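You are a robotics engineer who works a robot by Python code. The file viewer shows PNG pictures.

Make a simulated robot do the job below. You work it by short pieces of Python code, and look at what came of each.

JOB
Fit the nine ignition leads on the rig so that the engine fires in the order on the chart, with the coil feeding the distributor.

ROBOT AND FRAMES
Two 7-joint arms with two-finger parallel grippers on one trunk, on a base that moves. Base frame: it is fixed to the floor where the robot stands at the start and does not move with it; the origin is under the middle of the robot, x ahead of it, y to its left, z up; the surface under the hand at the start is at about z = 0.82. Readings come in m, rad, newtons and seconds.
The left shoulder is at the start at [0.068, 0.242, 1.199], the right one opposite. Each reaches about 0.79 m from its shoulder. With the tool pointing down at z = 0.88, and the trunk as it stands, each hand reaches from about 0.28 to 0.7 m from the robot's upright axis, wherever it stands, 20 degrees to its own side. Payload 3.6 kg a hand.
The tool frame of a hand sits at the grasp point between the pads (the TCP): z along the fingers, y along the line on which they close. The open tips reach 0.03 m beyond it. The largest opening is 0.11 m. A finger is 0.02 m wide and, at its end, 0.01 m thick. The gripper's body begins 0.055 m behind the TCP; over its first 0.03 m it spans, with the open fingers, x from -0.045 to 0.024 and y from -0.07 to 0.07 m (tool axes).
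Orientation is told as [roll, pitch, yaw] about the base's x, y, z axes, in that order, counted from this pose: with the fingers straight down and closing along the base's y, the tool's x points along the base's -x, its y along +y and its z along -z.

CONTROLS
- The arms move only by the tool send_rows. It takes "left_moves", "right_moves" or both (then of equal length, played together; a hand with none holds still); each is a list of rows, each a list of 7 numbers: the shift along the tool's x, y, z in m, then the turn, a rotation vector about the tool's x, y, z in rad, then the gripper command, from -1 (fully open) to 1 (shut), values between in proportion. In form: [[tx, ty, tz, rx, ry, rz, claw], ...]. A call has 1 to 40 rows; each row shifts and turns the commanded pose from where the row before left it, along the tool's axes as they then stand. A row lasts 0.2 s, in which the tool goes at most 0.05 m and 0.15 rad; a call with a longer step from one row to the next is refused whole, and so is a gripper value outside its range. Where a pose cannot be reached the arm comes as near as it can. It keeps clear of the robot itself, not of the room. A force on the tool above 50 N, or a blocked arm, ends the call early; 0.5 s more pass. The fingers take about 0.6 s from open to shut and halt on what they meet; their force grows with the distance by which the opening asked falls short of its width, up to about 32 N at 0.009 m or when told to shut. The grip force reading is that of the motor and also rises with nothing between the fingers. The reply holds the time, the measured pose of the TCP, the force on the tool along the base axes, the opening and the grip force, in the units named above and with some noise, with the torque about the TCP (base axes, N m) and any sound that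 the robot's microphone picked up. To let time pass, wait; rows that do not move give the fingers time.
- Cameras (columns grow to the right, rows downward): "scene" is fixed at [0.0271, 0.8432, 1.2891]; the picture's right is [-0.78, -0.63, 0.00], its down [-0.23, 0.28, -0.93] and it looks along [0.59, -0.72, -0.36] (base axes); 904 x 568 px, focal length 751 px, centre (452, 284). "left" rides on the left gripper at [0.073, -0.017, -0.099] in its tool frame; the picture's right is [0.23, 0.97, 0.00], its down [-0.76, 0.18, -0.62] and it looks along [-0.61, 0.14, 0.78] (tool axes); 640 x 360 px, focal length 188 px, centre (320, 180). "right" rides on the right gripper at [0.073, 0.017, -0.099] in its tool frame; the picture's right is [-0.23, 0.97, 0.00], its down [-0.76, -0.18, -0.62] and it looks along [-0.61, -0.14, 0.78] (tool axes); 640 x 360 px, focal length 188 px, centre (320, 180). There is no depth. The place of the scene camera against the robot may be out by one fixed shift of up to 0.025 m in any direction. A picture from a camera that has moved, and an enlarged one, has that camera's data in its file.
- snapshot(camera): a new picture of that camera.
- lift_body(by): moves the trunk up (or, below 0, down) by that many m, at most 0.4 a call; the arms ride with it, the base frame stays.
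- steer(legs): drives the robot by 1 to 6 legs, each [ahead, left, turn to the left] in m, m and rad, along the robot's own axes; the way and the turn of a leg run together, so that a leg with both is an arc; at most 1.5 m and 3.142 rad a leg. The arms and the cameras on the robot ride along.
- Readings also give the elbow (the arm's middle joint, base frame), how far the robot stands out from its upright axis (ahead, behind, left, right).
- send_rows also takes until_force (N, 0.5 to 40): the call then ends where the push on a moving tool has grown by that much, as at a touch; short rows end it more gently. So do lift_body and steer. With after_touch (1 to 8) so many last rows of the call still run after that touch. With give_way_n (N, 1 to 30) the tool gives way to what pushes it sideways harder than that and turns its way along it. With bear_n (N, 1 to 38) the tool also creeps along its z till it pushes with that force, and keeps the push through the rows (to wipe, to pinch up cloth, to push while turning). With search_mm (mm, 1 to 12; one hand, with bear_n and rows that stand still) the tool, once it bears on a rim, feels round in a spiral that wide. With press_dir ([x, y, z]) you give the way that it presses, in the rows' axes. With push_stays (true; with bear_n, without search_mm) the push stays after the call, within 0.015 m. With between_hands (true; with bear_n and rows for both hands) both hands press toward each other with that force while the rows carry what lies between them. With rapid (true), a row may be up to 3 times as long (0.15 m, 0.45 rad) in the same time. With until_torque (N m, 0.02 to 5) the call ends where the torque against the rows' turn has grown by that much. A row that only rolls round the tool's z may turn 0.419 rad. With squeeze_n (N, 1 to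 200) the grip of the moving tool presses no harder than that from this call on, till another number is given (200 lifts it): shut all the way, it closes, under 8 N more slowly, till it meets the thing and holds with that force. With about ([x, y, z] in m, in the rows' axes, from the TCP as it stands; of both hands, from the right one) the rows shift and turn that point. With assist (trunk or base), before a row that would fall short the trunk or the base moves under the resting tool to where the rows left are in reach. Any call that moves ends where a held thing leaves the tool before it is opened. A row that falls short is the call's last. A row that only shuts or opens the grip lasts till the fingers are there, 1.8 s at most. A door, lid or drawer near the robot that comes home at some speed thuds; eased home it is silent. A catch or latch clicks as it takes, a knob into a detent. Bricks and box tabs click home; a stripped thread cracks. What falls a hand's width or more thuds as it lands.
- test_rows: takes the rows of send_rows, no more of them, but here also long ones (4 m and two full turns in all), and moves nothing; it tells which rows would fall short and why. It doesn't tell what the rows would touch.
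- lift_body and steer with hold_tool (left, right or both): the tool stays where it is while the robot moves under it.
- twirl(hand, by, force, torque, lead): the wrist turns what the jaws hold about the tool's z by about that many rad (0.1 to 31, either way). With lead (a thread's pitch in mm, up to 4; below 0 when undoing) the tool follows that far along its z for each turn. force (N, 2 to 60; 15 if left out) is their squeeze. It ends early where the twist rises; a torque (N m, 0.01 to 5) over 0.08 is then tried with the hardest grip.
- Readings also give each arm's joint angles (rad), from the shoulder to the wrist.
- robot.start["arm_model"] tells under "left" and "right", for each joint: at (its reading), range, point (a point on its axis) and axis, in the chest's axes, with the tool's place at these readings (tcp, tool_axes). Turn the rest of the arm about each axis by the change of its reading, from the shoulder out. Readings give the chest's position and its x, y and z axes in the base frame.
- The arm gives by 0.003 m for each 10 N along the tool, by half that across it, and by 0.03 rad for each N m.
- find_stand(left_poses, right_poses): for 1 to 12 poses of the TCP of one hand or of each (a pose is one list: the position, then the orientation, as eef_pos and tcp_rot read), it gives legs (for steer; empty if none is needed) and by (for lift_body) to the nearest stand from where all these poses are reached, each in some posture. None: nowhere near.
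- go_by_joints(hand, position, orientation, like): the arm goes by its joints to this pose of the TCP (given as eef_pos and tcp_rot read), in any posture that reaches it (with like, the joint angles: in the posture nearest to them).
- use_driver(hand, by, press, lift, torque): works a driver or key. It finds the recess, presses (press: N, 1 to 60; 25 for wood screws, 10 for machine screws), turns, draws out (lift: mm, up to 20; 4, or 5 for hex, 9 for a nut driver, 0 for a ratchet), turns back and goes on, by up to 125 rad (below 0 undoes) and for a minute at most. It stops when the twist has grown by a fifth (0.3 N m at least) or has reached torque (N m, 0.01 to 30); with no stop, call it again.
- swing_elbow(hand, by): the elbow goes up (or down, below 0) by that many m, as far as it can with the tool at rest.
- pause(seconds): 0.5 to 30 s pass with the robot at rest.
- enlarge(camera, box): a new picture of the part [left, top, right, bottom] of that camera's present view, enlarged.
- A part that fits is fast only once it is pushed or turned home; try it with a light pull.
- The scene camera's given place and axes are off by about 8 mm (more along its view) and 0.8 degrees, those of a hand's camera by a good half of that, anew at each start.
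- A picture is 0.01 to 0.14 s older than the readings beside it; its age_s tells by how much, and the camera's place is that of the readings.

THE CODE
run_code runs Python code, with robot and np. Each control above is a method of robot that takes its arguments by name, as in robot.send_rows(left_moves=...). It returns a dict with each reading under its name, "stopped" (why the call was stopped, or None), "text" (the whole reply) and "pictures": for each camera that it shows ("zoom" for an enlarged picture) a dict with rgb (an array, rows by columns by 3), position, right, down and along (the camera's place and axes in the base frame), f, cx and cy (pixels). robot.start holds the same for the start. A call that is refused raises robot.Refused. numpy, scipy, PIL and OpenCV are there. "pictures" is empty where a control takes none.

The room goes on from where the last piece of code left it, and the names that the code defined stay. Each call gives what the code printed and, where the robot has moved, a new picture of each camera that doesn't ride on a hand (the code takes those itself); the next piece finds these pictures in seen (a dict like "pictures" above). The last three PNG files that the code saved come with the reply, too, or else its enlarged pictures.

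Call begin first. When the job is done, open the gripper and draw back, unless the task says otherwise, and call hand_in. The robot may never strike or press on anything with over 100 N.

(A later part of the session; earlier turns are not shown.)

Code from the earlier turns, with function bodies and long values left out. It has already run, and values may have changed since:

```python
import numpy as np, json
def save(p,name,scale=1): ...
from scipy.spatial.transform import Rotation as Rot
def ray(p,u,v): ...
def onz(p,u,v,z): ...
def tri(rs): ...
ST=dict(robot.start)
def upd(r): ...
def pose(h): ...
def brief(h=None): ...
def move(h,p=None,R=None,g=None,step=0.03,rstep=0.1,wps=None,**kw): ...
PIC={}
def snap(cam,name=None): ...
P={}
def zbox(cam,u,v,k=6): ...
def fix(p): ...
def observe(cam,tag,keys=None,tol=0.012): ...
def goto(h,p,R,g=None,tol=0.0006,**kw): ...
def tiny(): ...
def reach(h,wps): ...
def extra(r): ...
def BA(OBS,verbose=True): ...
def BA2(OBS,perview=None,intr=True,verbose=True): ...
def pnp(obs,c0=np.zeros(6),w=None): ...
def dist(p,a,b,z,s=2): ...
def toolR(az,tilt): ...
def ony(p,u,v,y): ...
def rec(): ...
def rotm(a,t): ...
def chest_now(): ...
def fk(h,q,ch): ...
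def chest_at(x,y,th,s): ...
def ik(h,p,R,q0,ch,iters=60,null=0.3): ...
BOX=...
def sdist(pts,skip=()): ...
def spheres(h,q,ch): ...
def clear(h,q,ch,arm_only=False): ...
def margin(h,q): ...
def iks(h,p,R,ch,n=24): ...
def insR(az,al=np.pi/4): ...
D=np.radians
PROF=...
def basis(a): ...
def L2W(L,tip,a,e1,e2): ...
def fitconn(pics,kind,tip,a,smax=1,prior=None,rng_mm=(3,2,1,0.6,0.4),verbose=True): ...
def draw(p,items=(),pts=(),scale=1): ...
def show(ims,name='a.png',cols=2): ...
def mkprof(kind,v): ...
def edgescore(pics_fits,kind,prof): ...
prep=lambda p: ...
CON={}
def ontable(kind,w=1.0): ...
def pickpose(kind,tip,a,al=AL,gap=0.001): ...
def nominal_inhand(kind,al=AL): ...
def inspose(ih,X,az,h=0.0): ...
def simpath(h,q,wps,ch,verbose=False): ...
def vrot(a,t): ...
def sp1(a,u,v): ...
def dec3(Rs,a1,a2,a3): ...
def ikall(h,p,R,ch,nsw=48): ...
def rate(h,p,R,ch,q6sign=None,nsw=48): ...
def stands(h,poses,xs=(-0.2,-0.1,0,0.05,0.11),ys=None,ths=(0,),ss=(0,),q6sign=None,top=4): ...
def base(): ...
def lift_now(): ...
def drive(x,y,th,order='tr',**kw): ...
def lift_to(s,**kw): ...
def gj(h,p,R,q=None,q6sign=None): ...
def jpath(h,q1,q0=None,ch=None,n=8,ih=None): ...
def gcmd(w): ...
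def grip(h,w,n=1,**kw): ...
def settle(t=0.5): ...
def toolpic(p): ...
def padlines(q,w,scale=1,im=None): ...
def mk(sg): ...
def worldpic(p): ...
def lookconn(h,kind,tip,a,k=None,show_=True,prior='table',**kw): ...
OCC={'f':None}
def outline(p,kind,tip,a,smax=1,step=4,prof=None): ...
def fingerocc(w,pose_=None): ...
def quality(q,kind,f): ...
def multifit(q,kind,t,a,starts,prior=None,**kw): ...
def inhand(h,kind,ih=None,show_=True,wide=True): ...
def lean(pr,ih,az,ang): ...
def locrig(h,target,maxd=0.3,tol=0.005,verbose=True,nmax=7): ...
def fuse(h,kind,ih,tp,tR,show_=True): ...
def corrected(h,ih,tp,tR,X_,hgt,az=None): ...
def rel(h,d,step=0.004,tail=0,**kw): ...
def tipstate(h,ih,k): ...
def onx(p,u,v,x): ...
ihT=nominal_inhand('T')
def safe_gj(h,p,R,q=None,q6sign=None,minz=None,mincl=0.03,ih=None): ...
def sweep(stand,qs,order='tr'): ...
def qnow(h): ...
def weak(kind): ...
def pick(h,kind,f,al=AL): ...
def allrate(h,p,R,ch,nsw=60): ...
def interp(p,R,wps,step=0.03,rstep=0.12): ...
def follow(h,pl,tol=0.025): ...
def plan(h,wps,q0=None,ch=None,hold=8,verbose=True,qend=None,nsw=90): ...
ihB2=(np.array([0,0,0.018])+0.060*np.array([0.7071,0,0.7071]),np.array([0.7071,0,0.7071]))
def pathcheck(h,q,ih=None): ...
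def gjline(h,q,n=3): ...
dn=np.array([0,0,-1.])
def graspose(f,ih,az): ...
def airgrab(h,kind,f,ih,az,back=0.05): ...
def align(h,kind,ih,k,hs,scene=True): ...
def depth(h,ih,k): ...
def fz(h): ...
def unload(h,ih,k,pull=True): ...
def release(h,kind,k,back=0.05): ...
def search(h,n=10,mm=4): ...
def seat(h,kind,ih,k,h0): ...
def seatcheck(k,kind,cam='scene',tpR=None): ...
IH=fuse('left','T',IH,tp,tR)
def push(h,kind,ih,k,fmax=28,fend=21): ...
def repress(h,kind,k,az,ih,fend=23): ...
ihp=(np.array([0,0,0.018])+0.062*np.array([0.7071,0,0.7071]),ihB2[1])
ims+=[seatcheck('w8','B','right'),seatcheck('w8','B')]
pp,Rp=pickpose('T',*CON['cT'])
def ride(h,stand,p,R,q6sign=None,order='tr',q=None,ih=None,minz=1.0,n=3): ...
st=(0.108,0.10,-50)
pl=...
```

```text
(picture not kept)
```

```python
follow('left',pl); grip('left',0.032); settle(); print(qnow('left'),clear('left',qnow('left'),chest_now(),True))
print(simpath('left',qnow('left'),[(pp,Rp)],chest_now()))
f=lookconn('left','T',*CON['cT'],rng_mm=(5,3,2,1,0.6))
IH=None
if np.linalg.norm(f[0]-CON['cT'][0])<0.008 and reach('left',[(pp,Rp)]): IH=pick('left','T',f)
brief('left')
```

```text
followed in 1 steps
[ 1.466  1.405 -1.716  1.288  1.826 -2.145 -0.033] (0.049, 'arch1')
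(array([ 1.3552,  1.3205, -1.7444,  1.1827,  1.7548, -1.9495, -0.0936]), 0.0001, 0.82, (0.04, 'arch1'))
T tip [0.8421 0.3488 0.8286] axis [ 0.025  1.    -0.   ] n 122 inl 0.92 med 0.005
T tip [0.8426 0.3497 0.8289] axis [ 0.027  1.    -0.013] n 123 inl 0.95 med 0.01
  >> stopped in row 7 (left hand): the force on the tool changed by as much as was asked; the commanded pose now lies on the row's line, as far along as the tool got
corner z 0.8204 F [-0.1, 1.3, 1.6]
width 0.0143
T tip [ 0.018  -0.0005  0.0484] axis [ 0.705 -0.003  0.71 ] n 69 inl 1.0 med 0.006
  quality 0.9
  in-hand angle 44.8 grasp pt [-0.0046 -0.0004  0.0257]
left t 458.4 p [0.8408 0.3022 0.8647] rpy [ 0.001  0.79  -1.598] F [-1.0, 0.5, -0.2] w 0.0143 gf 32.1 q [1.377, 1.349, -1.721, 1.22, 1.77, -2.016, -0.07] stop None
at 458 s; pictures: scene, a.png
```

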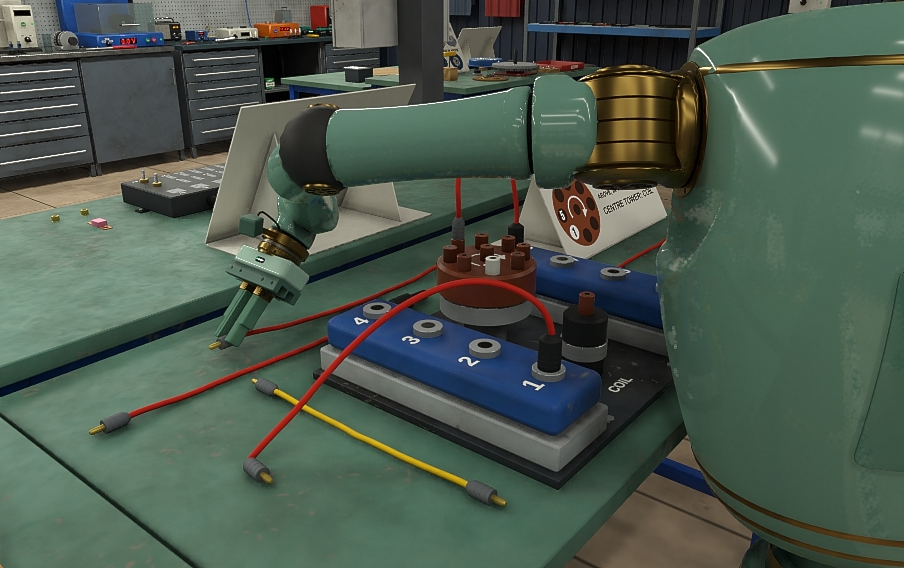

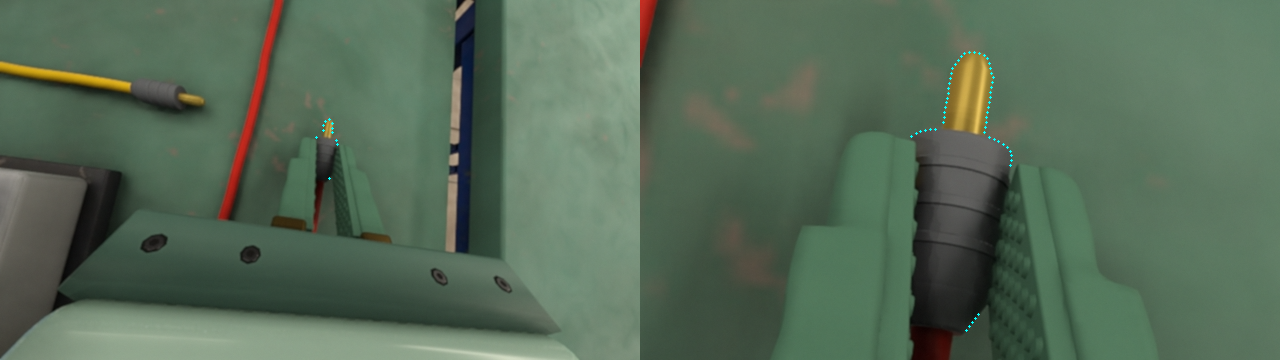

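```python
p0,Rc=pose('left')
wps=[(p0+[0,0.03,0.08],Rc),(p0+[0,0.05,0.16],Rc)]
if reach('left',wps): move('left',wps=wps,step=0.02)
lift_to(0.25); brief('left')
tg=lean(inspose(IH,(0.78,0.30,1.50),D(-30)),IH,D(-90),D(12))
qe=rate('left',*tg,chest_now(),-1)[1]
mid=(np.array([0.82,0.34,1.38]),Rot.from_rotvec(Rot.from_matrix(tg[1]@Rc.T).as_rotvec()*0.5).as_matrix()@Rc)
pl=plan('left',[mid,tg],qend=qe,hold=5); print(qe)
if pl: 
    print(simpath('left',pl[0][-1],[(tg[0]+[-0.105,-0.1,0],tg[1],chest_at(0,0,D(-50),0.25)),(tg[0]+[-0.105,-0.1,0],tg[1],chest_at(0,0,D(0),0.25))],chest_now(),True))
tiny()
```

```text
lift 0.25 None
left t 465.1 p [0.841  0.3536 1.3033] rpy [ 0.004  0.785 -1.594] F [0.0, -1.1, -1.3] w 0.0142 gf 32.4 q [1.136, 1.405, -1.065, 1.197, 1.957, -2.723, 0.045] stop None
plan cost 3.6 min margin 0.17 clear (0.246, 'A8') end [ 1.47  1.82 -0.63  1.75  2.19 -2.2   0.9 ] 0.66
[ 1.4705  1.8224 -0.63    1.75    2.1945 -2.1986  0.902 ]
    [ 1.47  1.82 -0.63  1.75  2.19 -2.2   0.9 ] 0.0 0.66 (0.351, 'arch1')
    [ 1.63  0.14 -0.34  0.86  1.29 -2.14  0.41] 0.0001 0.54 (0.351, 'arch1')
(array([ 1.6299,  0.1372, -0.336 ,  0.8646,  1.2922, -2.1385,  0.4068]), 0.0001, 0.54, (0.351, 'arch1'))
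at 465 s; pictures: scene, z.png
```

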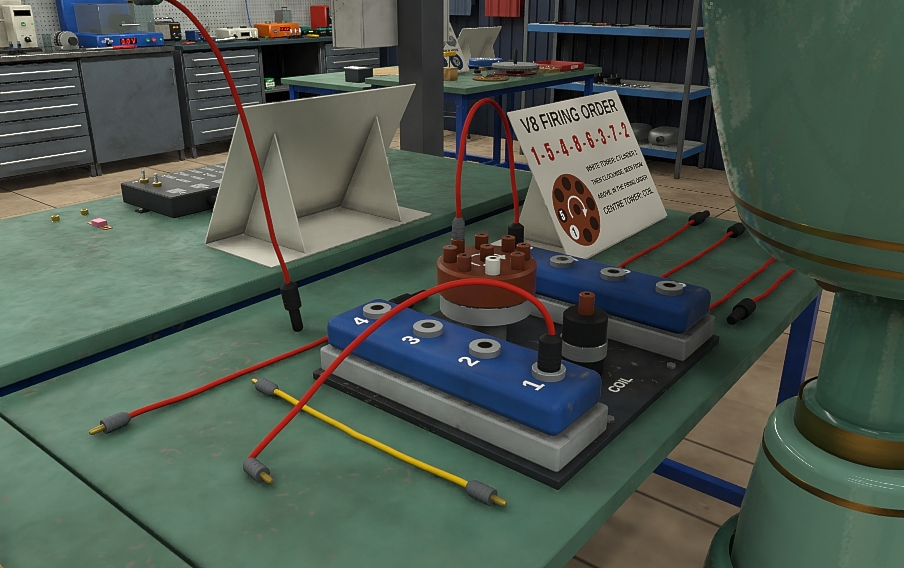

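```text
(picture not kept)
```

```python
if follow('left',pl):
    drive(-0.0,0.10,-50); brief('left')
    drive(*base()[:2],0,hold_tool='left'); brief('left')
    tg=lean(inspose(IH,(0.50,0.14,1.50),D(0)),IH,D(-100),D(12))
    pl=plan('left',[tg],hold=6,qend=rate('left',*tg,chest_now(),-1)[1])
tiny()
```

```text
posture differs by 0.34 [ 1.14  1.97 -0.56  1.72  2.2  -1.92  0.67] [ 1.48  1.82 -0.7   1.71  2.21 -2.23  0.82]
  posture differs by 0.38 [ 1.11  2.03 -0.51  1.76  2.19 -1.82  0.71] [ 1.47  1.82 -0.63  1.75  2.19 -2.2   0.9 ]
followed in 2 steps
base [-0.0035  0.0956 -0.879 ] None
left t 471.2 p [0.6539 0.2964 1.5498] rpy [ 0.241 -0.663 -0.69 ] F [0.2, 0.7, -0.5] w 0.0142 gf 31.8 q [1.112, 2.03, -0.51, 1.758, 2.187, -1.817, 0.707] stop None
  >> cut short: leg 1
base [ 0.0034  0.0959 -0.748 ] None
left t 473.3 p [0.6554 0.2982 1.5481] rpy [ 0.235 -0.662 -0.688] F [-0.5, 0.4, -1.1] w 0.0142 gf 31.6 q [0.726, 1.833, -0.101, 1.702, 2.143, -1.855, 0.754] stop None
plan cost 10.8 min margin 0.09 clear (0.348, 'arch1') end [ 2.75  0.99 -2.01  2.25  2.77 -2.73  2.76] 0.09
at 474 s; pictures: scene, z.png
```

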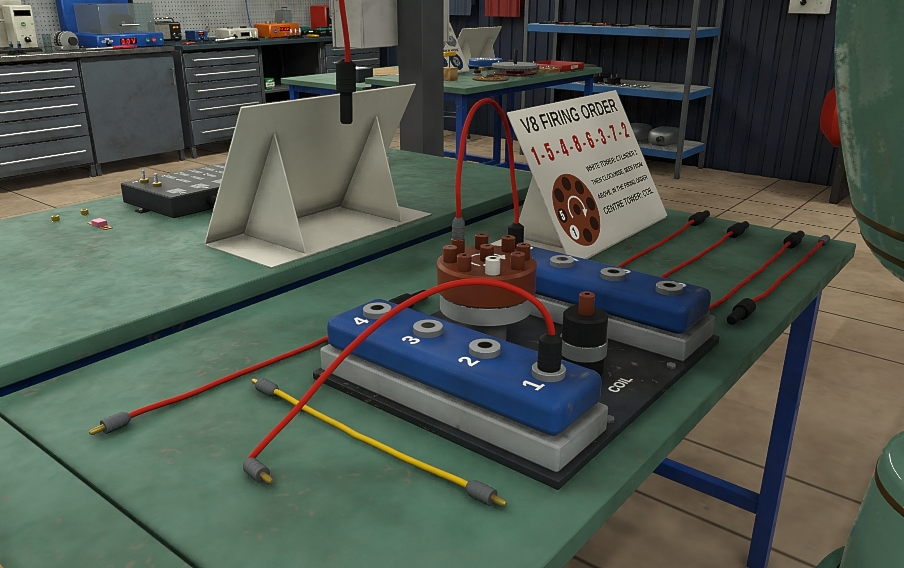

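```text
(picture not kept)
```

```python
print(sweep((0.0,0.0,0),{'left':qnow('left'),'right':qnow('right')},'rt'))
drive(-0.03,0.0,0,order='rt'); brief()
tg=lean(inspose(IH,(0.50,0.08,1.50),D(-10)),IH,D(-100),D(12))
pl=plan('left',[tg],hold=6,qend=rate('left',*tg,chest_now(),-1)[1])
if pl: follow('left',pl)
for az in(0,-20): print('t6',az,rate('left',*inspose(IH,P['t6'],D(az),-0.016),chest_at(-0.03,0,0,0.08),-1)[:4])
for az in(45,70): print('w6',az,rate('right',*inspose(ihB2,P['w6'],D(az),-0.04),chest_at(-0.03,0,0,0.08),-1)[:4])
tiny()
```

```text
{'left': (0.153, 'scam'), 'right': (0.239, 'A8')}
base [-0.0349 -0.0001  0.009 ] None
left t 481.1 p [0.3057 0.5994 1.5478] rpy [ 0.236 -0.662  0.07 ] F [0.4, 0.9, -0.2] w 0.0142 gf 31.8 q [0.728, 1.834, -0.103, 1.703, 2.142, -1.855, 0.756] stop None
right t 481.1 p [ 0.4252 -0.2838  1.2679] rpy [ 0.005 -0.788  0.809] F [-0.1, 0.6, 0.7] w 0.0404 gf 0.1 q [0.688, 1.258, -0.689, 2.012, 1.803, -1.063, 0.065] stop None
plan cost 1.7 min margin 0.49 clear (0.181, 'scam') end [ 2.17  0.37 -1.58  1.63  1.93 -1.83  1.56] 0.77
followed in 4 steps
t6 0 (0.73, array([ 1.4706,  0.1848, -1.785 ,  1.2762,  0.998 , -1.2466,  1.8032]), 0.59, 0.087)
t6 -20 (0.75, array([ 1.5441,  0.3018, -1.8943,  1.3416,  0.9967, -0.8381,  1.3999]), 0.67, 0.076)
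w6 45 (1.05, array([ 0.6891,  0.6379, -0.975 ,  1.8421,  0.9979, -1.045 ,  0.4709]), 1.01, 0.154)
w6 70 (1.05, array([ 0.8139,  0.6503, -1.0104,  1.629 ,  1.6122, -1.035 , -0.2976]), 1.03, 0.173)
at 490 s; pictures: scene, z.png
```

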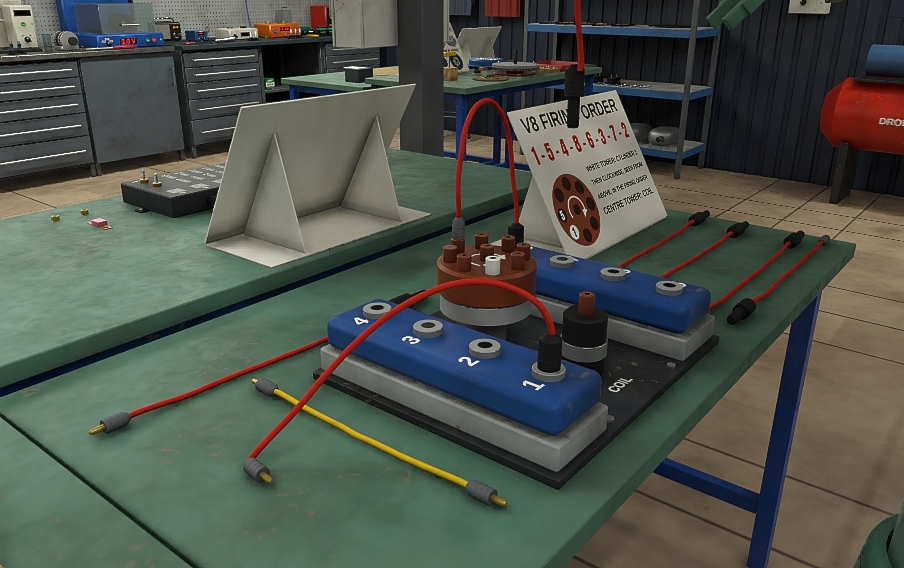

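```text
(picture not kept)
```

```python
lift_to(0.10)
def goplan(h,ps,q6sign=-1,mid=(),hold=5,force_end=True):
    r=rate(h,*ps,chest_now(),q6sign)
    pl=plan(h,list(mid)+[ps],hold=hold,qend=r[1] if (r and force_end) else None)
    if pl is None: return False
    if min(clear(h,q,chest_now()) for q in pl[0][1:])[0]<0.0: print('plan touches an obstacle'); return False
    return follow(h,pl)
goplan('right',inspose(ihB2,(0.47,-0.21,0.99),D(80))); grip('right',0.056); settle(20); brief()
def hangpos(hh,ih):
    p0,Rc=pose(hh); return p0+Rc@ih[0]
print(hangpos('left',IH))
pr=worldpic(snap('right')); S=fix(snap('scene')); save(pr,'a.png',1.5)
```

```text
lift 0.1 None
plan cost 0.8 min margin 0.43 clear (0.165, 'A8') end [ 0.69  0.72 -0.43  1.6   2.08 -1.75 -0.41] 0.78
followed in 1 steps
left t 519.5 p [0.4784 0.0745 1.395 ] rpy [ 0.297 -0.76  -0.379] F [-0.2, 1.0, -0.4] w 0.0142 gf 32.3 q [2.307, 0.396, -1.663, 1.712, 1.972, -1.768, 1.599] stop None
right t 519.5 p [ 0.4675 -0.2228  1.0634] rpy [ 0.003 -0.788  1.397] F [0.4, 0.4, 0.7] w 0.0563 gf 0.0 q [0.693, 0.731, -0.445, 1.611, 2.082, -1.735, -0.408] stop None
[0.5011 0.0802 1.349 ]
at 521 s; pictures: scene, a.png
```

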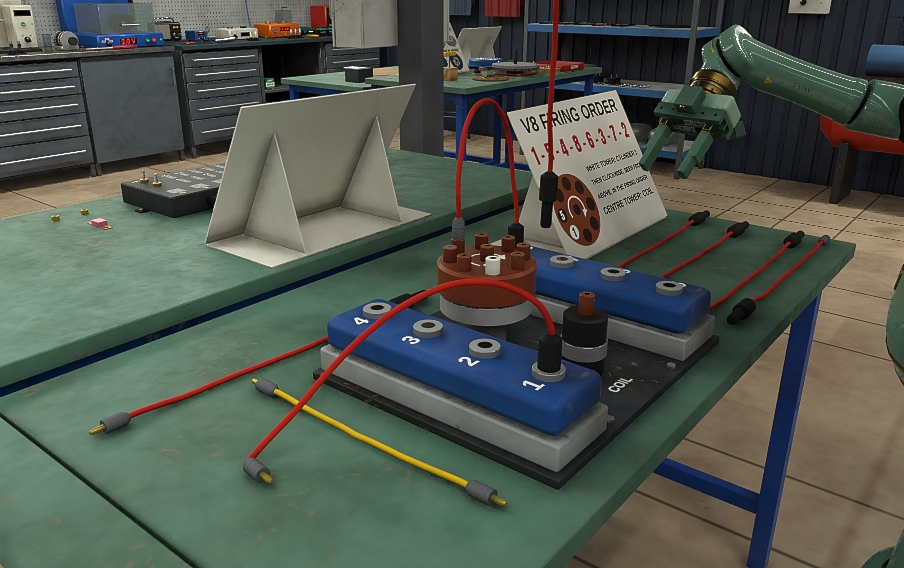

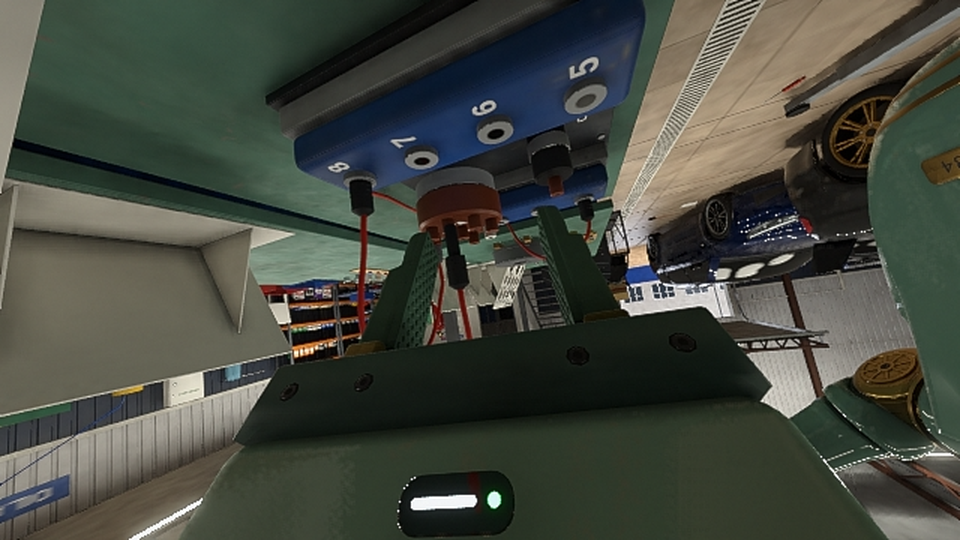

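```python
X_,e=tri([ray(S,545,227),ray(pr,450/1.5,224/1.5)]); print(X_,e)
f=lookconn('right','B',X_,dn,prior=lambda t,a: (a-dn)*2,rng_mm=(6,4,3,2,1,0.6))
IHR=None
if np.linalg.norm(f[0]-X_)<0.012: IHR=airgrab('right','B',f,ihB2,D(85))
brief()
```

```text
[ 0.5633 -0.033   0.9761] [0.0007, 0.0007]
B tip [ 0.5632 -0.0345  0.978 ] axis [ 0.02  0.02 -1.  ] n 150 inl 0.97 med 0.004
B tip [ 0.563  -0.0337  0.9773] axis [ 0.019  0.014 -1.   ] n 150 inl 0.94 med 0.021
width 0.0218
B tip [ 0.0403 -0.0002  0.0618] axis [ 0.701 -0.007  0.713] n 94 inl 0.97 med 0.007
  quality 0.99
  in-hand angle 44.5 grasp pt [-0.0004  0.0003  0.0204]
left t 537.0 p [0.4784 0.0746 1.395 ] rpy [ 0.293 -0.762 -0.38 ] F [-1.5, 0.3, -0.8] w 0.0142 gf 31.7 q [2.307, 0.396, -1.663, 1.712, 1.972, -1.768, 1.599] stop None
right t 537.0 p [ 0.5611 -0.0502  1.0494] rpy [-0.02  -0.798  1.495] F [-0.3, -0.1, -0.3] w 0.0218 gf 32.2 q [1.021, 0.209, -0.628, 1.033, 1.813, -1.646, -0.565] stop None
at 538 s; pictures: scene, a.png
```

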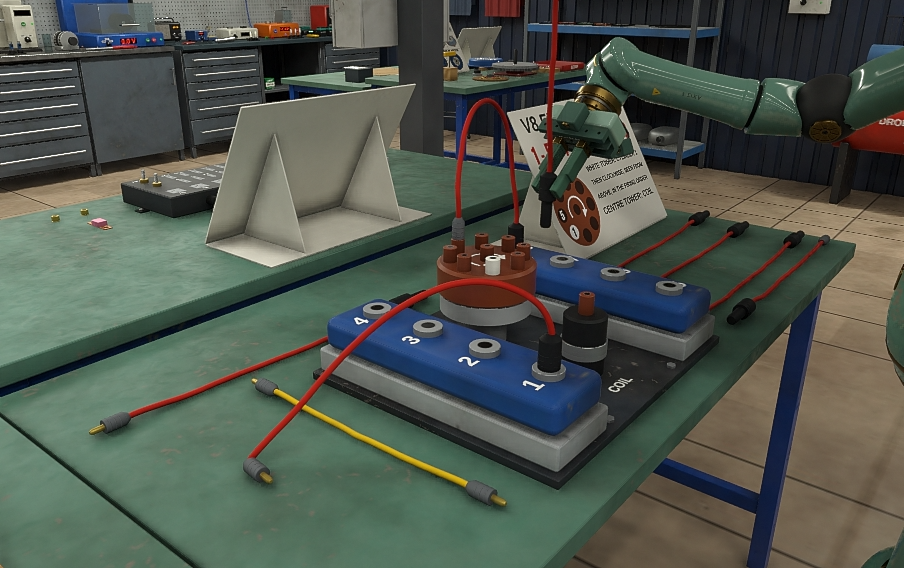

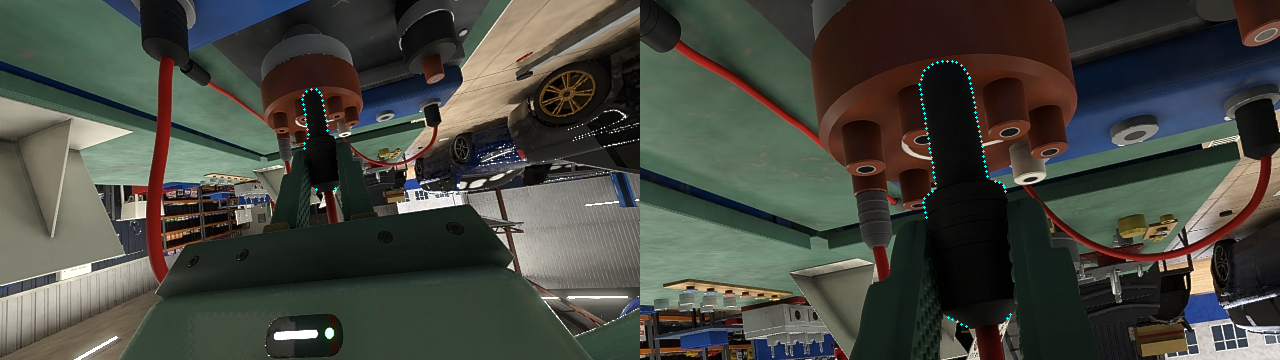

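```python
def above(h,kind,ih,k,az,via=()):
    ps=inspose(ih,P[k],az,0.028 if kind=='B' else 0.022); wps=list(via)+[ps]
    if not reach(h,wps): return False
    r=move(h,wps=wps,step=0.015,rstep=0.08); settle(); return not r['stopped']
def fine(h,kind,ih,k,scene=True):
    """bring the tip to a few mm over the hole; returns height"""
    hs=[0.014,0.010] if kind=='B' else [0.012,0.007]
    if not align(h,kind,ih,k,hs,scene): return None
    (tp,tR),ks=locrig(h,k); e=tp+tR@ih[0]-P[k]; print('final tip-hole',(e*1000).round(1),(tR@ih[1]).round(3))
    if not ks: e[:2]=0
    rel(h,[-0.7*e[0],-0.7*e[1],-(e[2]-0.004)],step=0.003); return 0.004
def seat(h,kind,ih,k,h0):
    r=rel(h,[0,0,-(h0+(0.008 if kind=='B' else 0.005))],step=0.002,until_force=5); tipstate(h,ih,k)
    if (r['stopped'] or fz(h)>3) and depth(h,ih,k)<0.003:
        print('on the rim'); r=search(h,8,4); tipstate(h,ih,k)
        if depth(h,ih,k)<0.003: return False
    return push(h,kind,ih,k) if kind=='B' else push(h,kind,ih,k,fmax=24,fend=17)
def plug(h,kind,ih,k,scene=True):
    h0=fine(h,kind,ih,k,scene)
    if h0 is None or not seat(h,kind,ih,k,h0): print('NOT SEATED'); show([draw(snap(h)),PIC['hole']]); return False
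    unload(h,ih,k); release(h,kind,k); return True
ps=inspose(IH,(0.56,0.09,1.12),D(-15))
if reach('left',[ps]): move('left',*ps,step=0.02)
if above('right','B',IHR,'w6',D(50),via=[inspose(IHR,(0.49,-0.08,0.975),D(55))]) and plug('right','B',IHR,'w6'):
    rel('right',[-0.04,-0.06,0.04],step=0.02); settle(); show([seatcheck('w6','B','right'),seatcheck('w6','B')])
```

```text
w6 score 0.36 r 1.01 res 0.009 off [0.0017 0.0025 0.    ] True
  locrig ['w6', 'w7', 'coil'] d [-0.1 -1.2 -1.6  0.4  1.3 -0.5] maxres 0.1
tip-hole [-0.3  1.7 26.5] axis [ 0.002  0.001 -1.   ]
  fuse: slide 0.08 mm, left over [0.16 0.27] J [-0.88  0.52] quality 0.82
    w6 score 0.41 r 1.015 res 0.01 off [0.0022 0.0013 0.    ] True
  locrig ['w6', 'coil'] d [-0.6  0.2 -1.6  0.2  0.5 -1. ] maxres 0.1
tip-hole [ 0.6 -0.3 14.1] axis [ 0.003  0.001 -1.   ]
    w6 score 0.4 r 1.02 res 0.007 off [0.0006 0.0007 0.    ] True
  locrig ['w6', 'coil'] d [-0.2 -0.4 -0.4  0.7  0.4 -0.6] maxres 0.0
final tip-hole [-0.4  0.6 10.6] [ 0.003  0.001 -1.   ]
tip-hole [-0.1 -0.4 -6.2] F [1.6, 1.7, 1.4] T [0.13, -0.06, 0.0] w 0.0221
   d 15.1 F [-1.0, 3.8, 3.8]
   d 20.2 F [1.6, 2.2, 5.6]
   d 23.5 F [-0.8, 3.1, 13.4]
   d 33.8 F [-0.7, 3.0, 10.7]
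   d 36.8 F [0.0, 2.5, 10.4]
  >> heard: snap
   d 38.9 F [3.3, 2.1, 13.0]
   d 38.9 F [2.6, 1.5, 19.1]
   d 38.9 F [-0.6, -0.2, 23.3]
snap True
tip-hole [ -0.4   0.4 -39.5] F [3.6, 2.6, -2.8] T [0.18, -0.22, -0.05] w 0.0221
w6 right gap mm 0.12 quality 0.9
w6 scene gap mm 0.15 quality 0.99
at 576 s; pictures: scene, a.png
```

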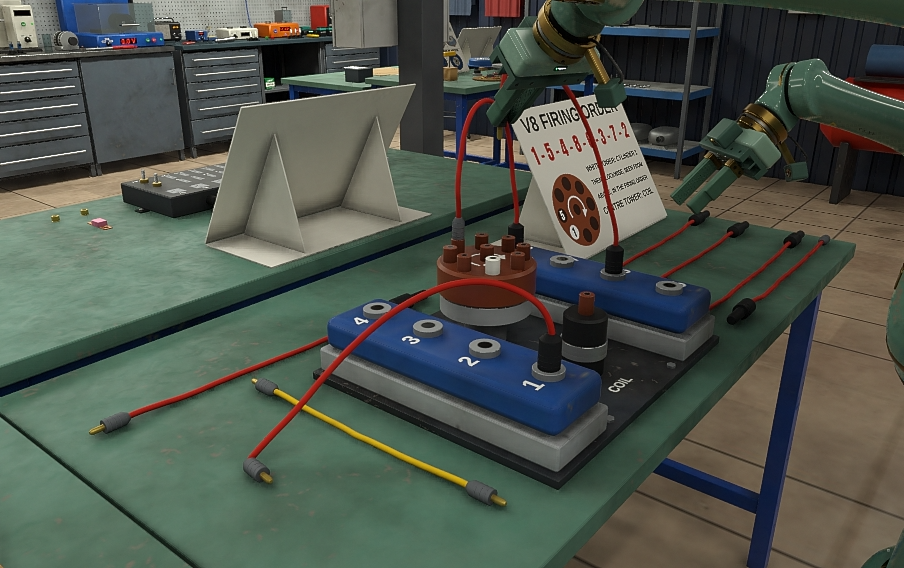

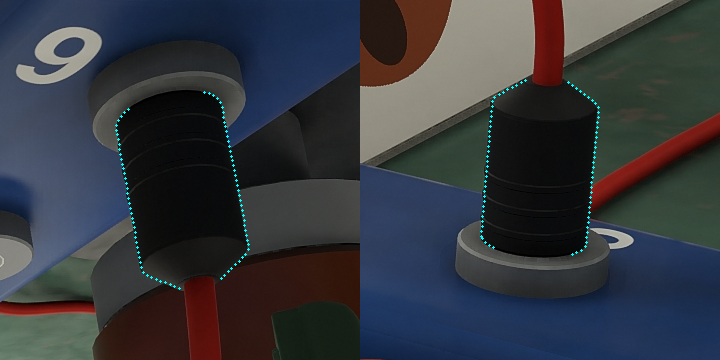

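```python
rel('right',[-0.05,-0.06,0.04],step=0.03)
az=D(-20); u=np.array([np.cos(az),np.sin(az),0])
if above('left','T',IH,'t6',az,via=[inspose(IH,P['t6']-0.05*u,az,0.035)]):
    IH=inhand('left','T',IH,show_=False)
    (tp,tR),ks=locrig('left','t6'); print('tip-hole',((tp+tR@IH[0]-P['t6'])*1000).round(1)); IHf=fuse('left','T',IH,tp,tR)
    show([PIC['fuse'],draw(PIC['ih'],[('T',*IH)])])
```

```text
T tip [ 0.0186 -0.      0.048 ] axis [0.742 0.003 0.671] n 68 inl 1.0 med 0.016
  quality 1.0
  in-hand angle 47.9 grasp pt [-0.0051 -0.0001  0.0266]
    t6 score 0.24 r 1.004 res 0.01 off [-0.0009  0.0007  0.    ] True
  locrig ['t6', 't3', 'tc', 't4', 't5', 'w4'] d [ 0.9 -0.7  0.1 -0.2  1.8  3.2] maxres 0.2
tip-hole [-0.6  4.4 22. ]
  fuse: slide 0.07 mm, left over [-0.01 -0.02] J [-0.61  0.2 ] quality 0.55
at 581 s; pictures: scene, a.png
```

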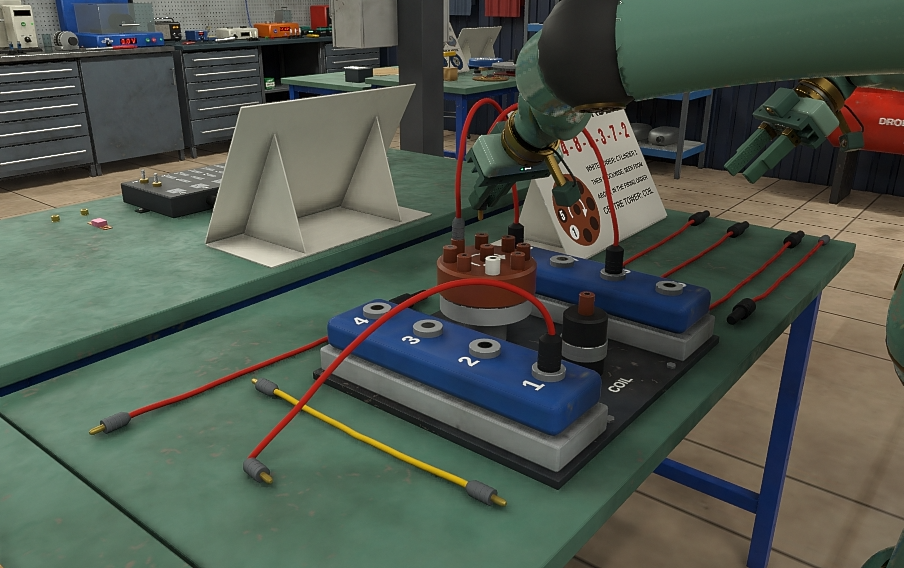

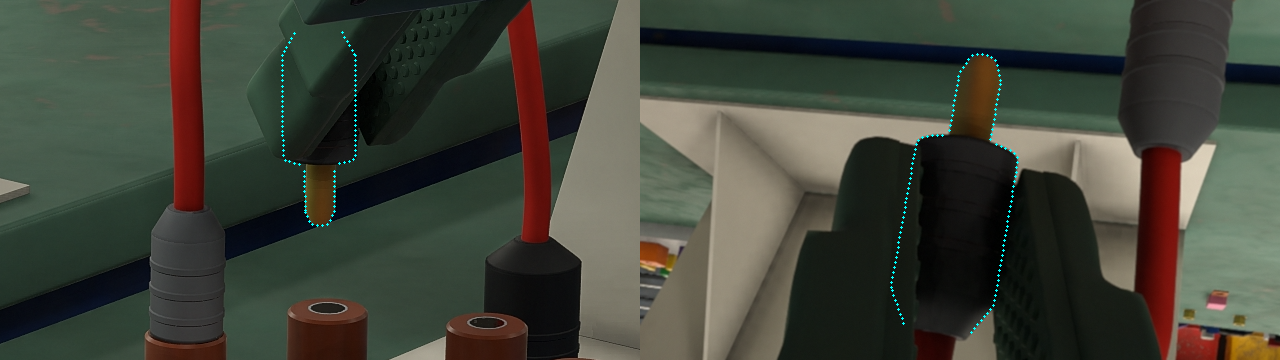

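```python
if plug('left','T',IH,'t6'):
    rel('left',[-0.07,0.05,0.06],step=0.02); show([seatcheck('t6','T')])
```

```text
t6 score 0.24 r 1.004 res 0.01 off [-0.0009  0.0007  0.    ] True
  locrig ['t6', 't3', 'tc', 't4', 't5', 'w4'] d [ 0.9 -0.7  0.1 -0.2  1.8  3.2] maxres 0.2
tip-hole [-0.6  4.4 22. ] axis [-0.051  0.022 -0.998]
  fuse: slide 0.06 mm, left over [-0.01 -0.03] J [-0.61  0.2 ] quality 0.55
    t6 score -0.01 r 0.625 res 0.113 off [ 0.0046 -0.0044  0.    ] False
  locrig ['t3', 'tc', 't7', 't5'] d [-1.  -1.   0.7 -0.8  0.6  1.1] maxres 0.3
tip-hole [ 0.  -0.9 12.2] axis [-0.    -0.004 -1.   ]
    t6 score 0.17 r 0.891 res 0.206 off [ 0.0108 -0.0066  0.    ] False
  locrig ['t3', 'tc', 't7', 't5', 't1'] d [ 1.1 -0.3 -1.1 -0.9  1.   2.2] maxres 0.4
final tip-hole [-0.4 -0.8  7.4] [ 0.006  0.002 -1.   ]
tip-hole [ 0.2 -0.6 -5. ] F [0.4, 0.8, 0.7] T [0.02, -0.03, 0.02] w 0.0142
   d 6.0 F [-0.5, 0.4, 6.0]
   d 8.9 F [-1.2, 0.1, 3.7]
   d 9.3 F [-1.4, 1.3, 6.7]
   d 9.6 F [-1.6, 1.6, 10.9]
   d 12.1 F [-1.5, 2.0, 14.8]
  >> heard: snap
   d 14.8 F [-0.6, 1.9, 13.1]
   d 16.6 F [-1.1, 0.6, 19.0]
snap True
tip-hole [ -0.1  -0.2 -16.6] F [-0.2, -2.4, -4.2] T [-0.04, 0.13, -0.08] w 0.0142
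t6 scene gap mm 0.01 quality 0.87
at 600 s; pictures: scene, a.png
```

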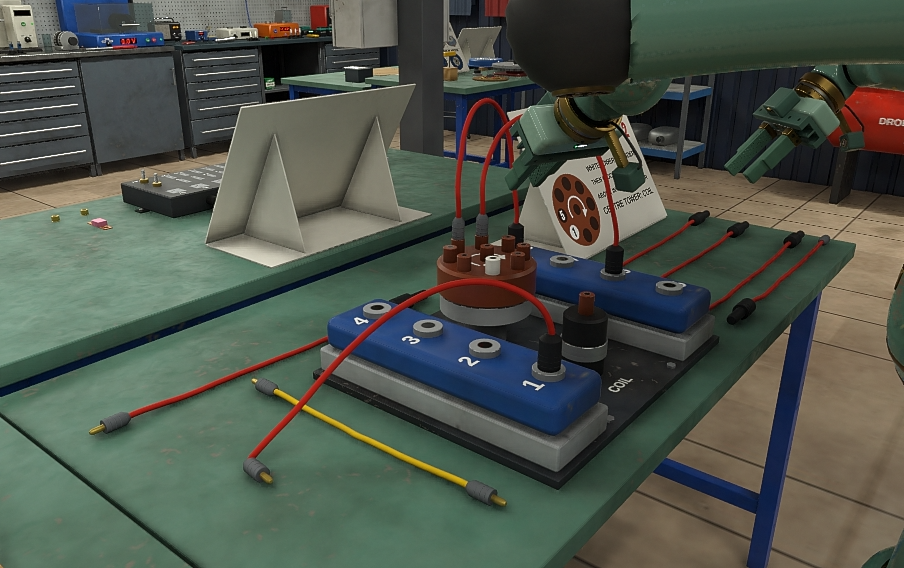

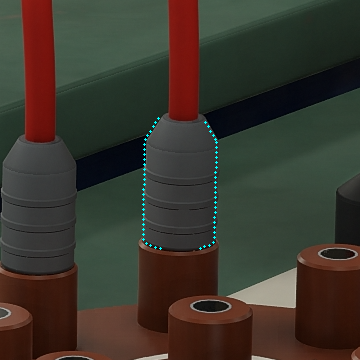

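```python
BOX['A6a']=((0.55,-0.04,0.8),(0.635,0.045,1.17)); BOX['A6b']=((0.465,-0.10,0.8),(0.56,-0.01,1.17))
rel('left',[-0.06,0.16,0.10],step=0.03)
ps=(np.array([0.50,-0.30,1.02]),toolR(D(90),D(45)))
for s6 in(1,-1):
    print(s6,rate('right',*ps,chest_at(-0.03,0,0,0),s6)[:4])
    stands('right',[pickpose('T',(0.60,-0.19,0.828),(0,1,0)),pickpose('T',(0.51,-0.19,0.828),(0,1,0))],xs=(-0.05,0,0.05),ys=(-0.2,-0.1,0,0.1),ss=(0,0.05),q6sign=s6,top=3)
    stands('right',[inspose(ihT,P['t4'],D(10),-0.016),inspose(ihT,P['t3'],D(0),-0.016)],xs=(-0.1,-0.05,0,0.05),ys=(0,0.1,0.2,0.3),ss=(0.05,0.1),q6sign=s6,top=3)
stands('left',[inspose(ihB2,P['w4'],D(-60),-0.04),inspose(ihB2,P['w3'],D(-70),-0.04)],xs=(-0.1,-0.05,0,0.05),ys=(0,0.1,0.2,0.3),ss=(0.05,0.1),q6sign=-1,top=3)
brief(); tiny()
```

```text
1 (1.05, array([ 1.3993,  1.0325, -1.2496,  1.3714, -1.4677,  1.6373, -1.8215]), 1.17, 0.263)
1.01 (0.05, -0.1, 0, 0) (array([ 1.2,  0.6, -1.4,  1.2, -1.5,  1.2, -1.6]), 1.0, 0.115) (array([ 1.1,  0.9, -1.4,  1.7, -1.5,  0.9, -1.4]), 0.92, 0.135)
1.01 (0.05, 0.0, 0, 0) (array([ 1.1,  0.7, -1.2,  1.1, -1.5,  1.4, -1.9]), 0.9, 0.123) (array([ 1.3,  1. , -1.7,  1.6, -1.2,  1. , -1.8]), 0.89, 0.15)
0.99 (0.05, -0.2, 0, 0) (array([ 1.2,  0.4, -1.5,  1.2, -1.5,  1. , -1.4]), 0.83, 0.105) (array([ 1. ,  0.6, -1.3,  1.6, -1.9,  1. , -1.1]), 0.98, 0.118)
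0.31 (-0.1, 0.3, 0, 0.1) (array([ 1.2,  0.4, -1.4,  1. , -2.5,  0.8, -2.7]), 0.28, 0.031) (array([ 1.6,  0.6, -2. ,  1.3, -2.5,  0.7, -2.1]), 0.35, 0.047)
0.25 (-0.1, 0.3, 0, 0.05) (array([ 1.4,  0.5, -1.4,  1.2, -2.5,  0.9, -2.7]), 0.32, 0.024) (array([ 1.8,  0.7, -2.1,  1.4, -2.5,  0.7, -2.1]), 0.4, 0.046)
0.23 (-0.1, 0.1, 0, 0.1) (array([ 1.3, -0.1, -1.4,  0.5, -2.6,  0.8, -2.6]), 0.23, 0.023) (array([ 1.5,  0.2, -2. ,  1.1, -2.6,  0.9, -1.9]), 0.28, 0.032)
-1 (0.55, array([ 1.0585,  0.8926, -0.6555,  1.3714,  2.4953, -1.9547,  2.5587]), 0.37, 0.203)
0.93 (0.05, -0.1, 0, 0.05) (array([ 0.8,  0.4, -0.7,  0.9,  1.9, -1.5,  2.1]), 0.74, 0.122) (array([ 0.8,  0.7, -1. ,  1.5,  2. , -1.2,  2.2]), 0.76, 0.128)
0.92 (0.05, -0.1, 0, 0) (array([ 1. ,  0.6, -1.1,  1.2,  2.1, -1.3,  2.2]), 0.73, 0.116) (array([ 1.1,  0.9, -1.4,  1.7,  2.1, -0.9,  2.3]), 0.73, 0.135)
0.89 (0.05, 0.0, 0, 0) (array([ 0.8,  0.6, -0.6,  1.1,  2.1, -1.7,  2.2]), 0.76, 0.11) (array([ 0.7,  0.9, -0.8,  1.6,  2.2, -1.4,  2.2]), 0.7, 0.12)
0.54 (-0.1, 0.3, 0, 0.1) (array([ 0.9,  0.1, -0.3,  1. ,  0.6, -1.1,  0.4]), 0.53, 0.054) (array([ 0.8,  0.4, -0.5,  1.3,  0.7, -1.2,  0.7]), 0.8, 0.065)
0.49 (-0.1, 0.3, 0, 0.05) (array([ 0.9,  0.2, -0.4,  1.2,  0.7, -1.3,  0.5]), 0.59, 0.048) (array([ 0.8,  0.5, -0.5,  1.4,  0.8, -1.4,  0.8]), 0.87, 0.061)
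0.48 (-0.05, 0.3, 0, 0.1) (array([ 0.7,  0.2, -0.4,  1.3,  0.7, -1.3,  0.5]), 0.62, 0.046) (array([ 0.6,  0.5, -0.5,  1.5,  0.7, -1.3,  0.8]), 0.9, 0.061)
0.35 (0.05, 0.1, 0, 0.05) (array([ 1.7,  0.6, -2.1,  1.4,  2.5, -0.4, -0.8]), 0.36, 0.036) (array([ 1.8,  0.7, -2.3,  1.7,  2.5, -0.3, -1. ]), 0.28, 0.041)
0.32 (0.05, 0.1, 0, 0.1) (array([ 1.5,  0.5, -2.1,  1.2,  2.6, -0.4, -1. ]), 0.28, 0.039) (array([ 1.4,  0.8, -1.9,  1.5,  2.1, -0.5, -0.8]), 0.46, 0.031)
0.32 (0.05, 0.2, 0, 0.1) (array([ 1.5,  0.3, -2.1,  1.2,  2.3, -0.3, -0.6]), 0.29, 0.04) (array([ 1.4,  0.5, -2. ,  1.5,  1.8, -0.4, -0.3]), 0.35, 0.031)
left t 601.5 p [0.4379 0.2696 1.1934] rpy [ 0.001 -0.837 -0.349] F [-0.1, -0.3, -0.3] w 0.0235 gf 0.1 q [1.787, 1.299, -1.674, 2.272, 1.358, -1.084, 1.098] stop None
right t 601.5 p [ 0.3535 -0.2431  1.0689] rpy [ 0.014 -0.779  0.861] F [0.2, 0.1, -0.5] w 0.0403 gf 0.0 q [0.054, 1.138, -0.162, 2.313, 1.562, -1.138, 0.164] stop None
at 601 s; pictures: scene, z.png
```

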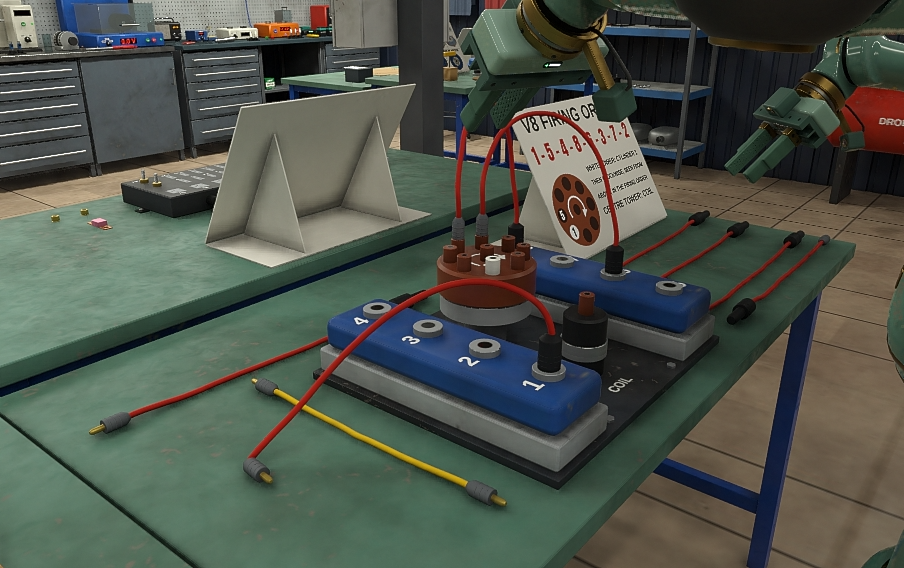

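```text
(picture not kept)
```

```python
ps=(np.array([0.52,-0.29,1.12]),toolR(D(90),D(45)))
# the left hand rides along; keep it clear of the arches
rel('left',[-0.08,0.12,0.05],step=0.03)
if ride('right',(0.05,-0.08,0),*ps,q6sign=1,n=4):
    lift_to(0.0); brief()
    pr=worldpic(snap('right')); save(pr,'a.png',2)
```

```text
ride target 1.05 [ 1.37  1.04 -1.35  1.7  -1.41  1.33 -1.45] (1.21, 0.302)
sweep {'right': (0.121, 'A6b'), 'left': (0.157, 'scam')} path (1.047, (0.104, 'A6b'), 0.509)
base [ 0.0543 -0.0745  0.002 ] None
lift 0.0 None
left t 612.3 p [0.4435 0.3061 1.1459] rpy [ 0.004 -0.832 -0.35 ] F [-0.1, 0.0, 0.1] w 0.0235 gf 0.1 q [1.061, 2.004, -0.796, 2.37, 1.957, -0.794, 0.372] stop None
right t 612.3 p [ 0.521  -0.2841  1.0228] rpy [ 0.005  0.782 -1.564] F [0.4, -0.1, 0.7] w 0.0403 gf 0.0 q [1.213, 1.066, -1.07, 1.826, -1.564, 1.417, -1.37] stop None
at 612 s; pictures: scene, a.png
```

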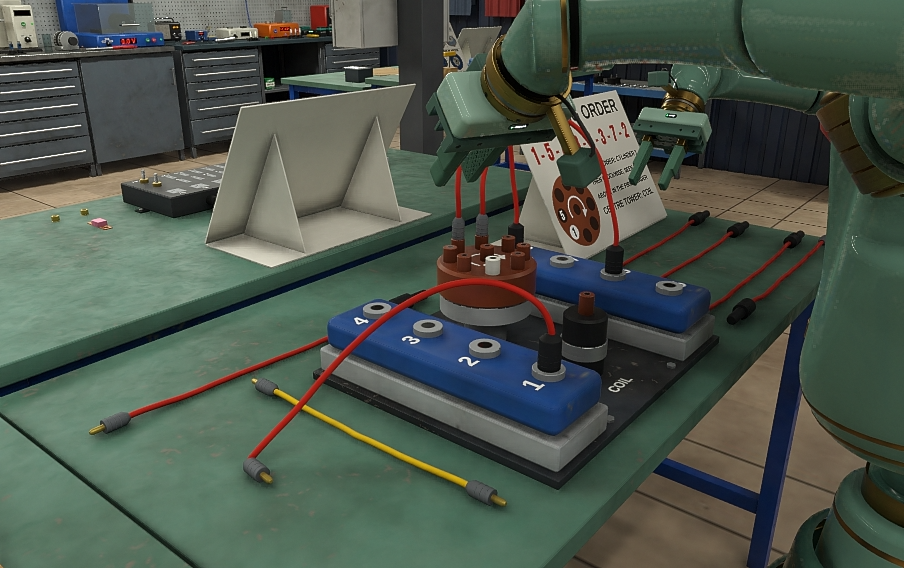

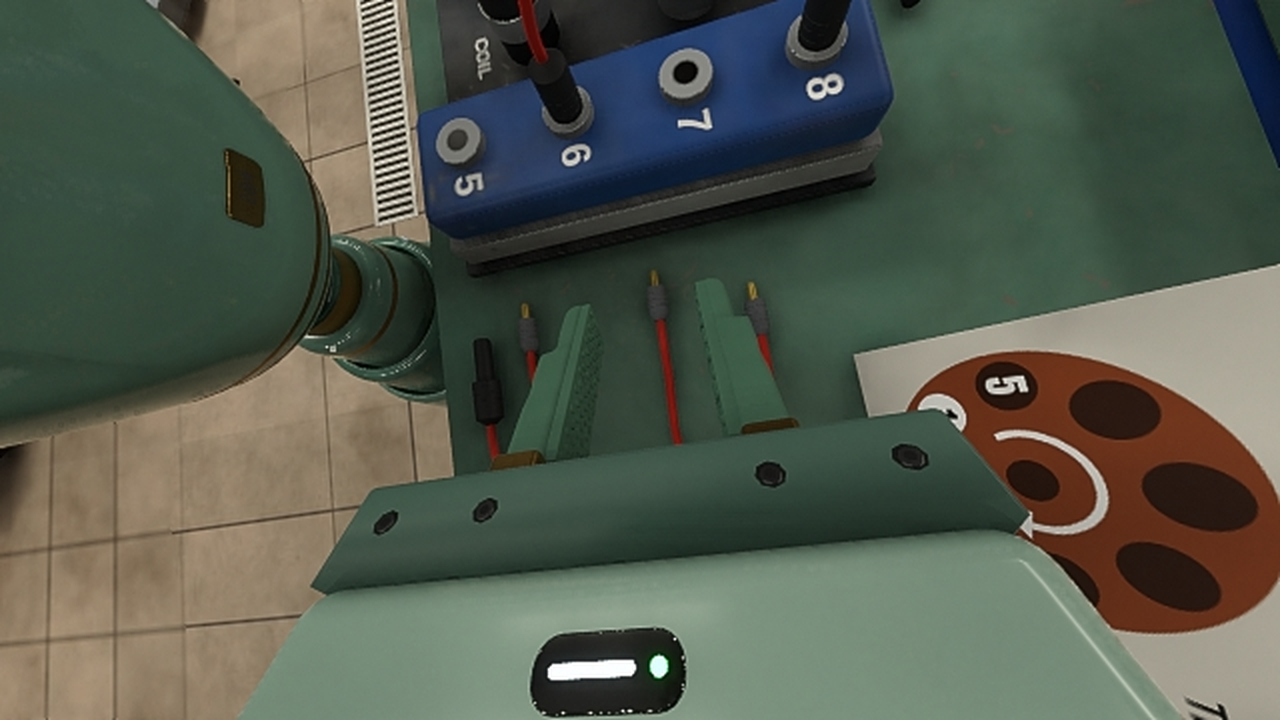

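```python
ims=[]
for nm,kind,uv in[('gT','T',(525,304)),('fT','T',(654,271)),('eT','T',(752,283)),('hB','B',(483,339))]:
    t=onz(pr,uv[0]/2,uv[1]/2,0.8285 if kind=='T' else 0.8325)
    OCC['f']=fingerocc(ST['right_width'],pose('right'))
    CON[nm]=lookconn('right',kind,t,np.array([0,1.,0]),show_=False); OCC['f']=None; ims.append(draw(PIC['last'],[(kind,*CON[nm])])[:,160:480])
print('chart corner',onz(pr,853/2,355/2,0.822),'edge',onz(pr,869/2,414/2,0.822))
# slope of the chart's face from its left edge
for uv in[(1000,325),(1270,268)]: print(ony(pr,uv[0]/2,uv[1]/2,onz(pr,853/2,355/2,0.822)[1]))
show(ims,cols=4)
```

```text
T tip [ 0.3898 -0.19    0.8285] axis [-0.004  1.    -0.   ] n 83 inl 0.96 med 0.001
T tip [ 0.5133 -0.1846  0.8285] axis [ 0.024  1.    -0.   ] n 85 inl 0.95 med 0.003
T tip [ 0.5927 -0.2127  0.8285] axis [-0.01  1.   -0.  ] n 77 inl 0.9 med 0.013
B tip [ 0.3452 -0.2164  0.8324] axis [-0.003  1.     0.   ] n 151 inl 0.97 med 0.012
chart corner [ 0.6615 -0.2863  0.822 ] edge [ 0.6634 -0.3346  0.822 ]
[ 0.7104 -0.2863  0.9054]
[ 0.7409 -0.2863  0.9847]
at 612 s; pictures: a.png
```

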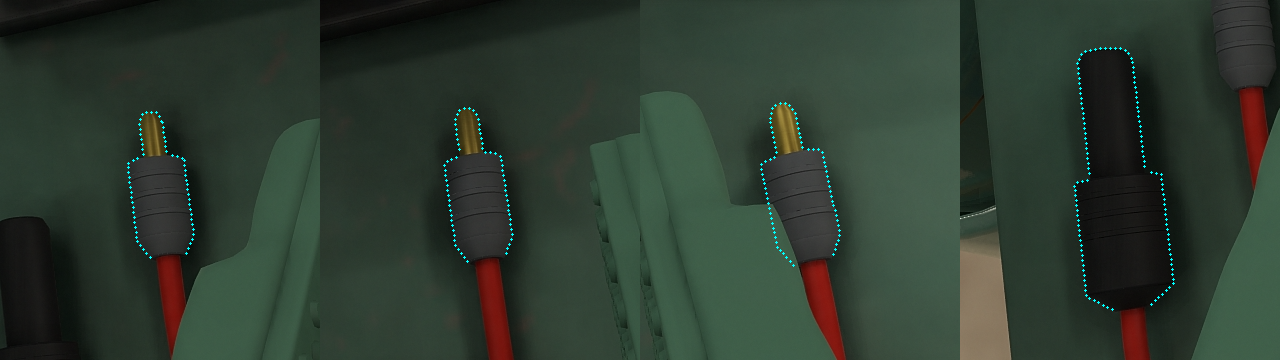

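```python
for k in['ch1','ch2','ch3','ch4']: BOX.pop(k)
for i,z_ in enumerate(np.arange(0.82,1.09,0.03)): BOX['ch%d'%i]=((0.66+0.57*(z_-0.82),-0.71,0.8),(0.87-0.2*(z_-0.82),-0.28,min(z_+0.03,1.095)))
grip('right',0.030)
pp,Rp=pickpose('T',*CON['eT']); print(simpath('right',qnow('right'),[(pp+[0,0,0.05],Rp),(pp,Rp)],chest_now(),True))
IHR=None
if reach('right',[(pp+[0,0,0.05],Rp),(pp,Rp)]):
    move('right',pp+[0,0,0.05],Rp,step=0.02); settle()
    f=lookconn('right','T',*CON['eT'],rng_mm=(4,3,2,1,0.6))
    if np.linalg.norm(f[0]-CON['eT'][0])<0.008: IHR=pick('right','T',f)
brief('right')
```

```text
[ 1.14  0.76 -1.18  1.34 -1.59  1.34 -1.65] 0.0 0.79 (0.088, 'ch4')
    [ 1.07  0.7  -1.19  1.22 -1.57  1.29 -1.75] 0.0001 0.79 (0.064, 'ch2')
(array([ 1.0704,  0.6994, -1.1911,  1.2167, -1.5674,  1.288 , -1.7463]), 0.0001, 0.79, (0.064, 'ch2'))
T tip [ 0.5933 -0.2132  0.8285] axis [-0.008  1.    -0.   ] n 123 inl 0.95 med 0.006
T tip [ 0.5923 -0.2137  0.8284] axis [-0.007  1.    -0.013] n 120 inl 0.94 med 0.006
  >> stopped in row 7 (right hand): the force on the tool changed by as much as was asked; the commanded pose now lies on the row's line, as far along as the tool got
corner z 0.8205 F [-0.3, 0.1, 1.9]
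width 0.0145
T tip [0.018  0.0003 0.048 ] axis [0.713 0.006 0.701] n 62 inl 1.0 med 0.012
  quality 0.95
  in-hand angle 45.5 grasp pt [-0.0048  0.0001  0.0255]
right t 623.6 p [ 0.5931 -0.2611  0.8646] rpy [ 0.006  0.784 -1.557] F [-1.0, 0.2, -0.6] w 0.0145 gf 31.8 q [1.075, 0.724, -1.169, 1.269, -1.587, 1.302, -1.712] stop None
at 624 s; pictures: scene, a.png
```

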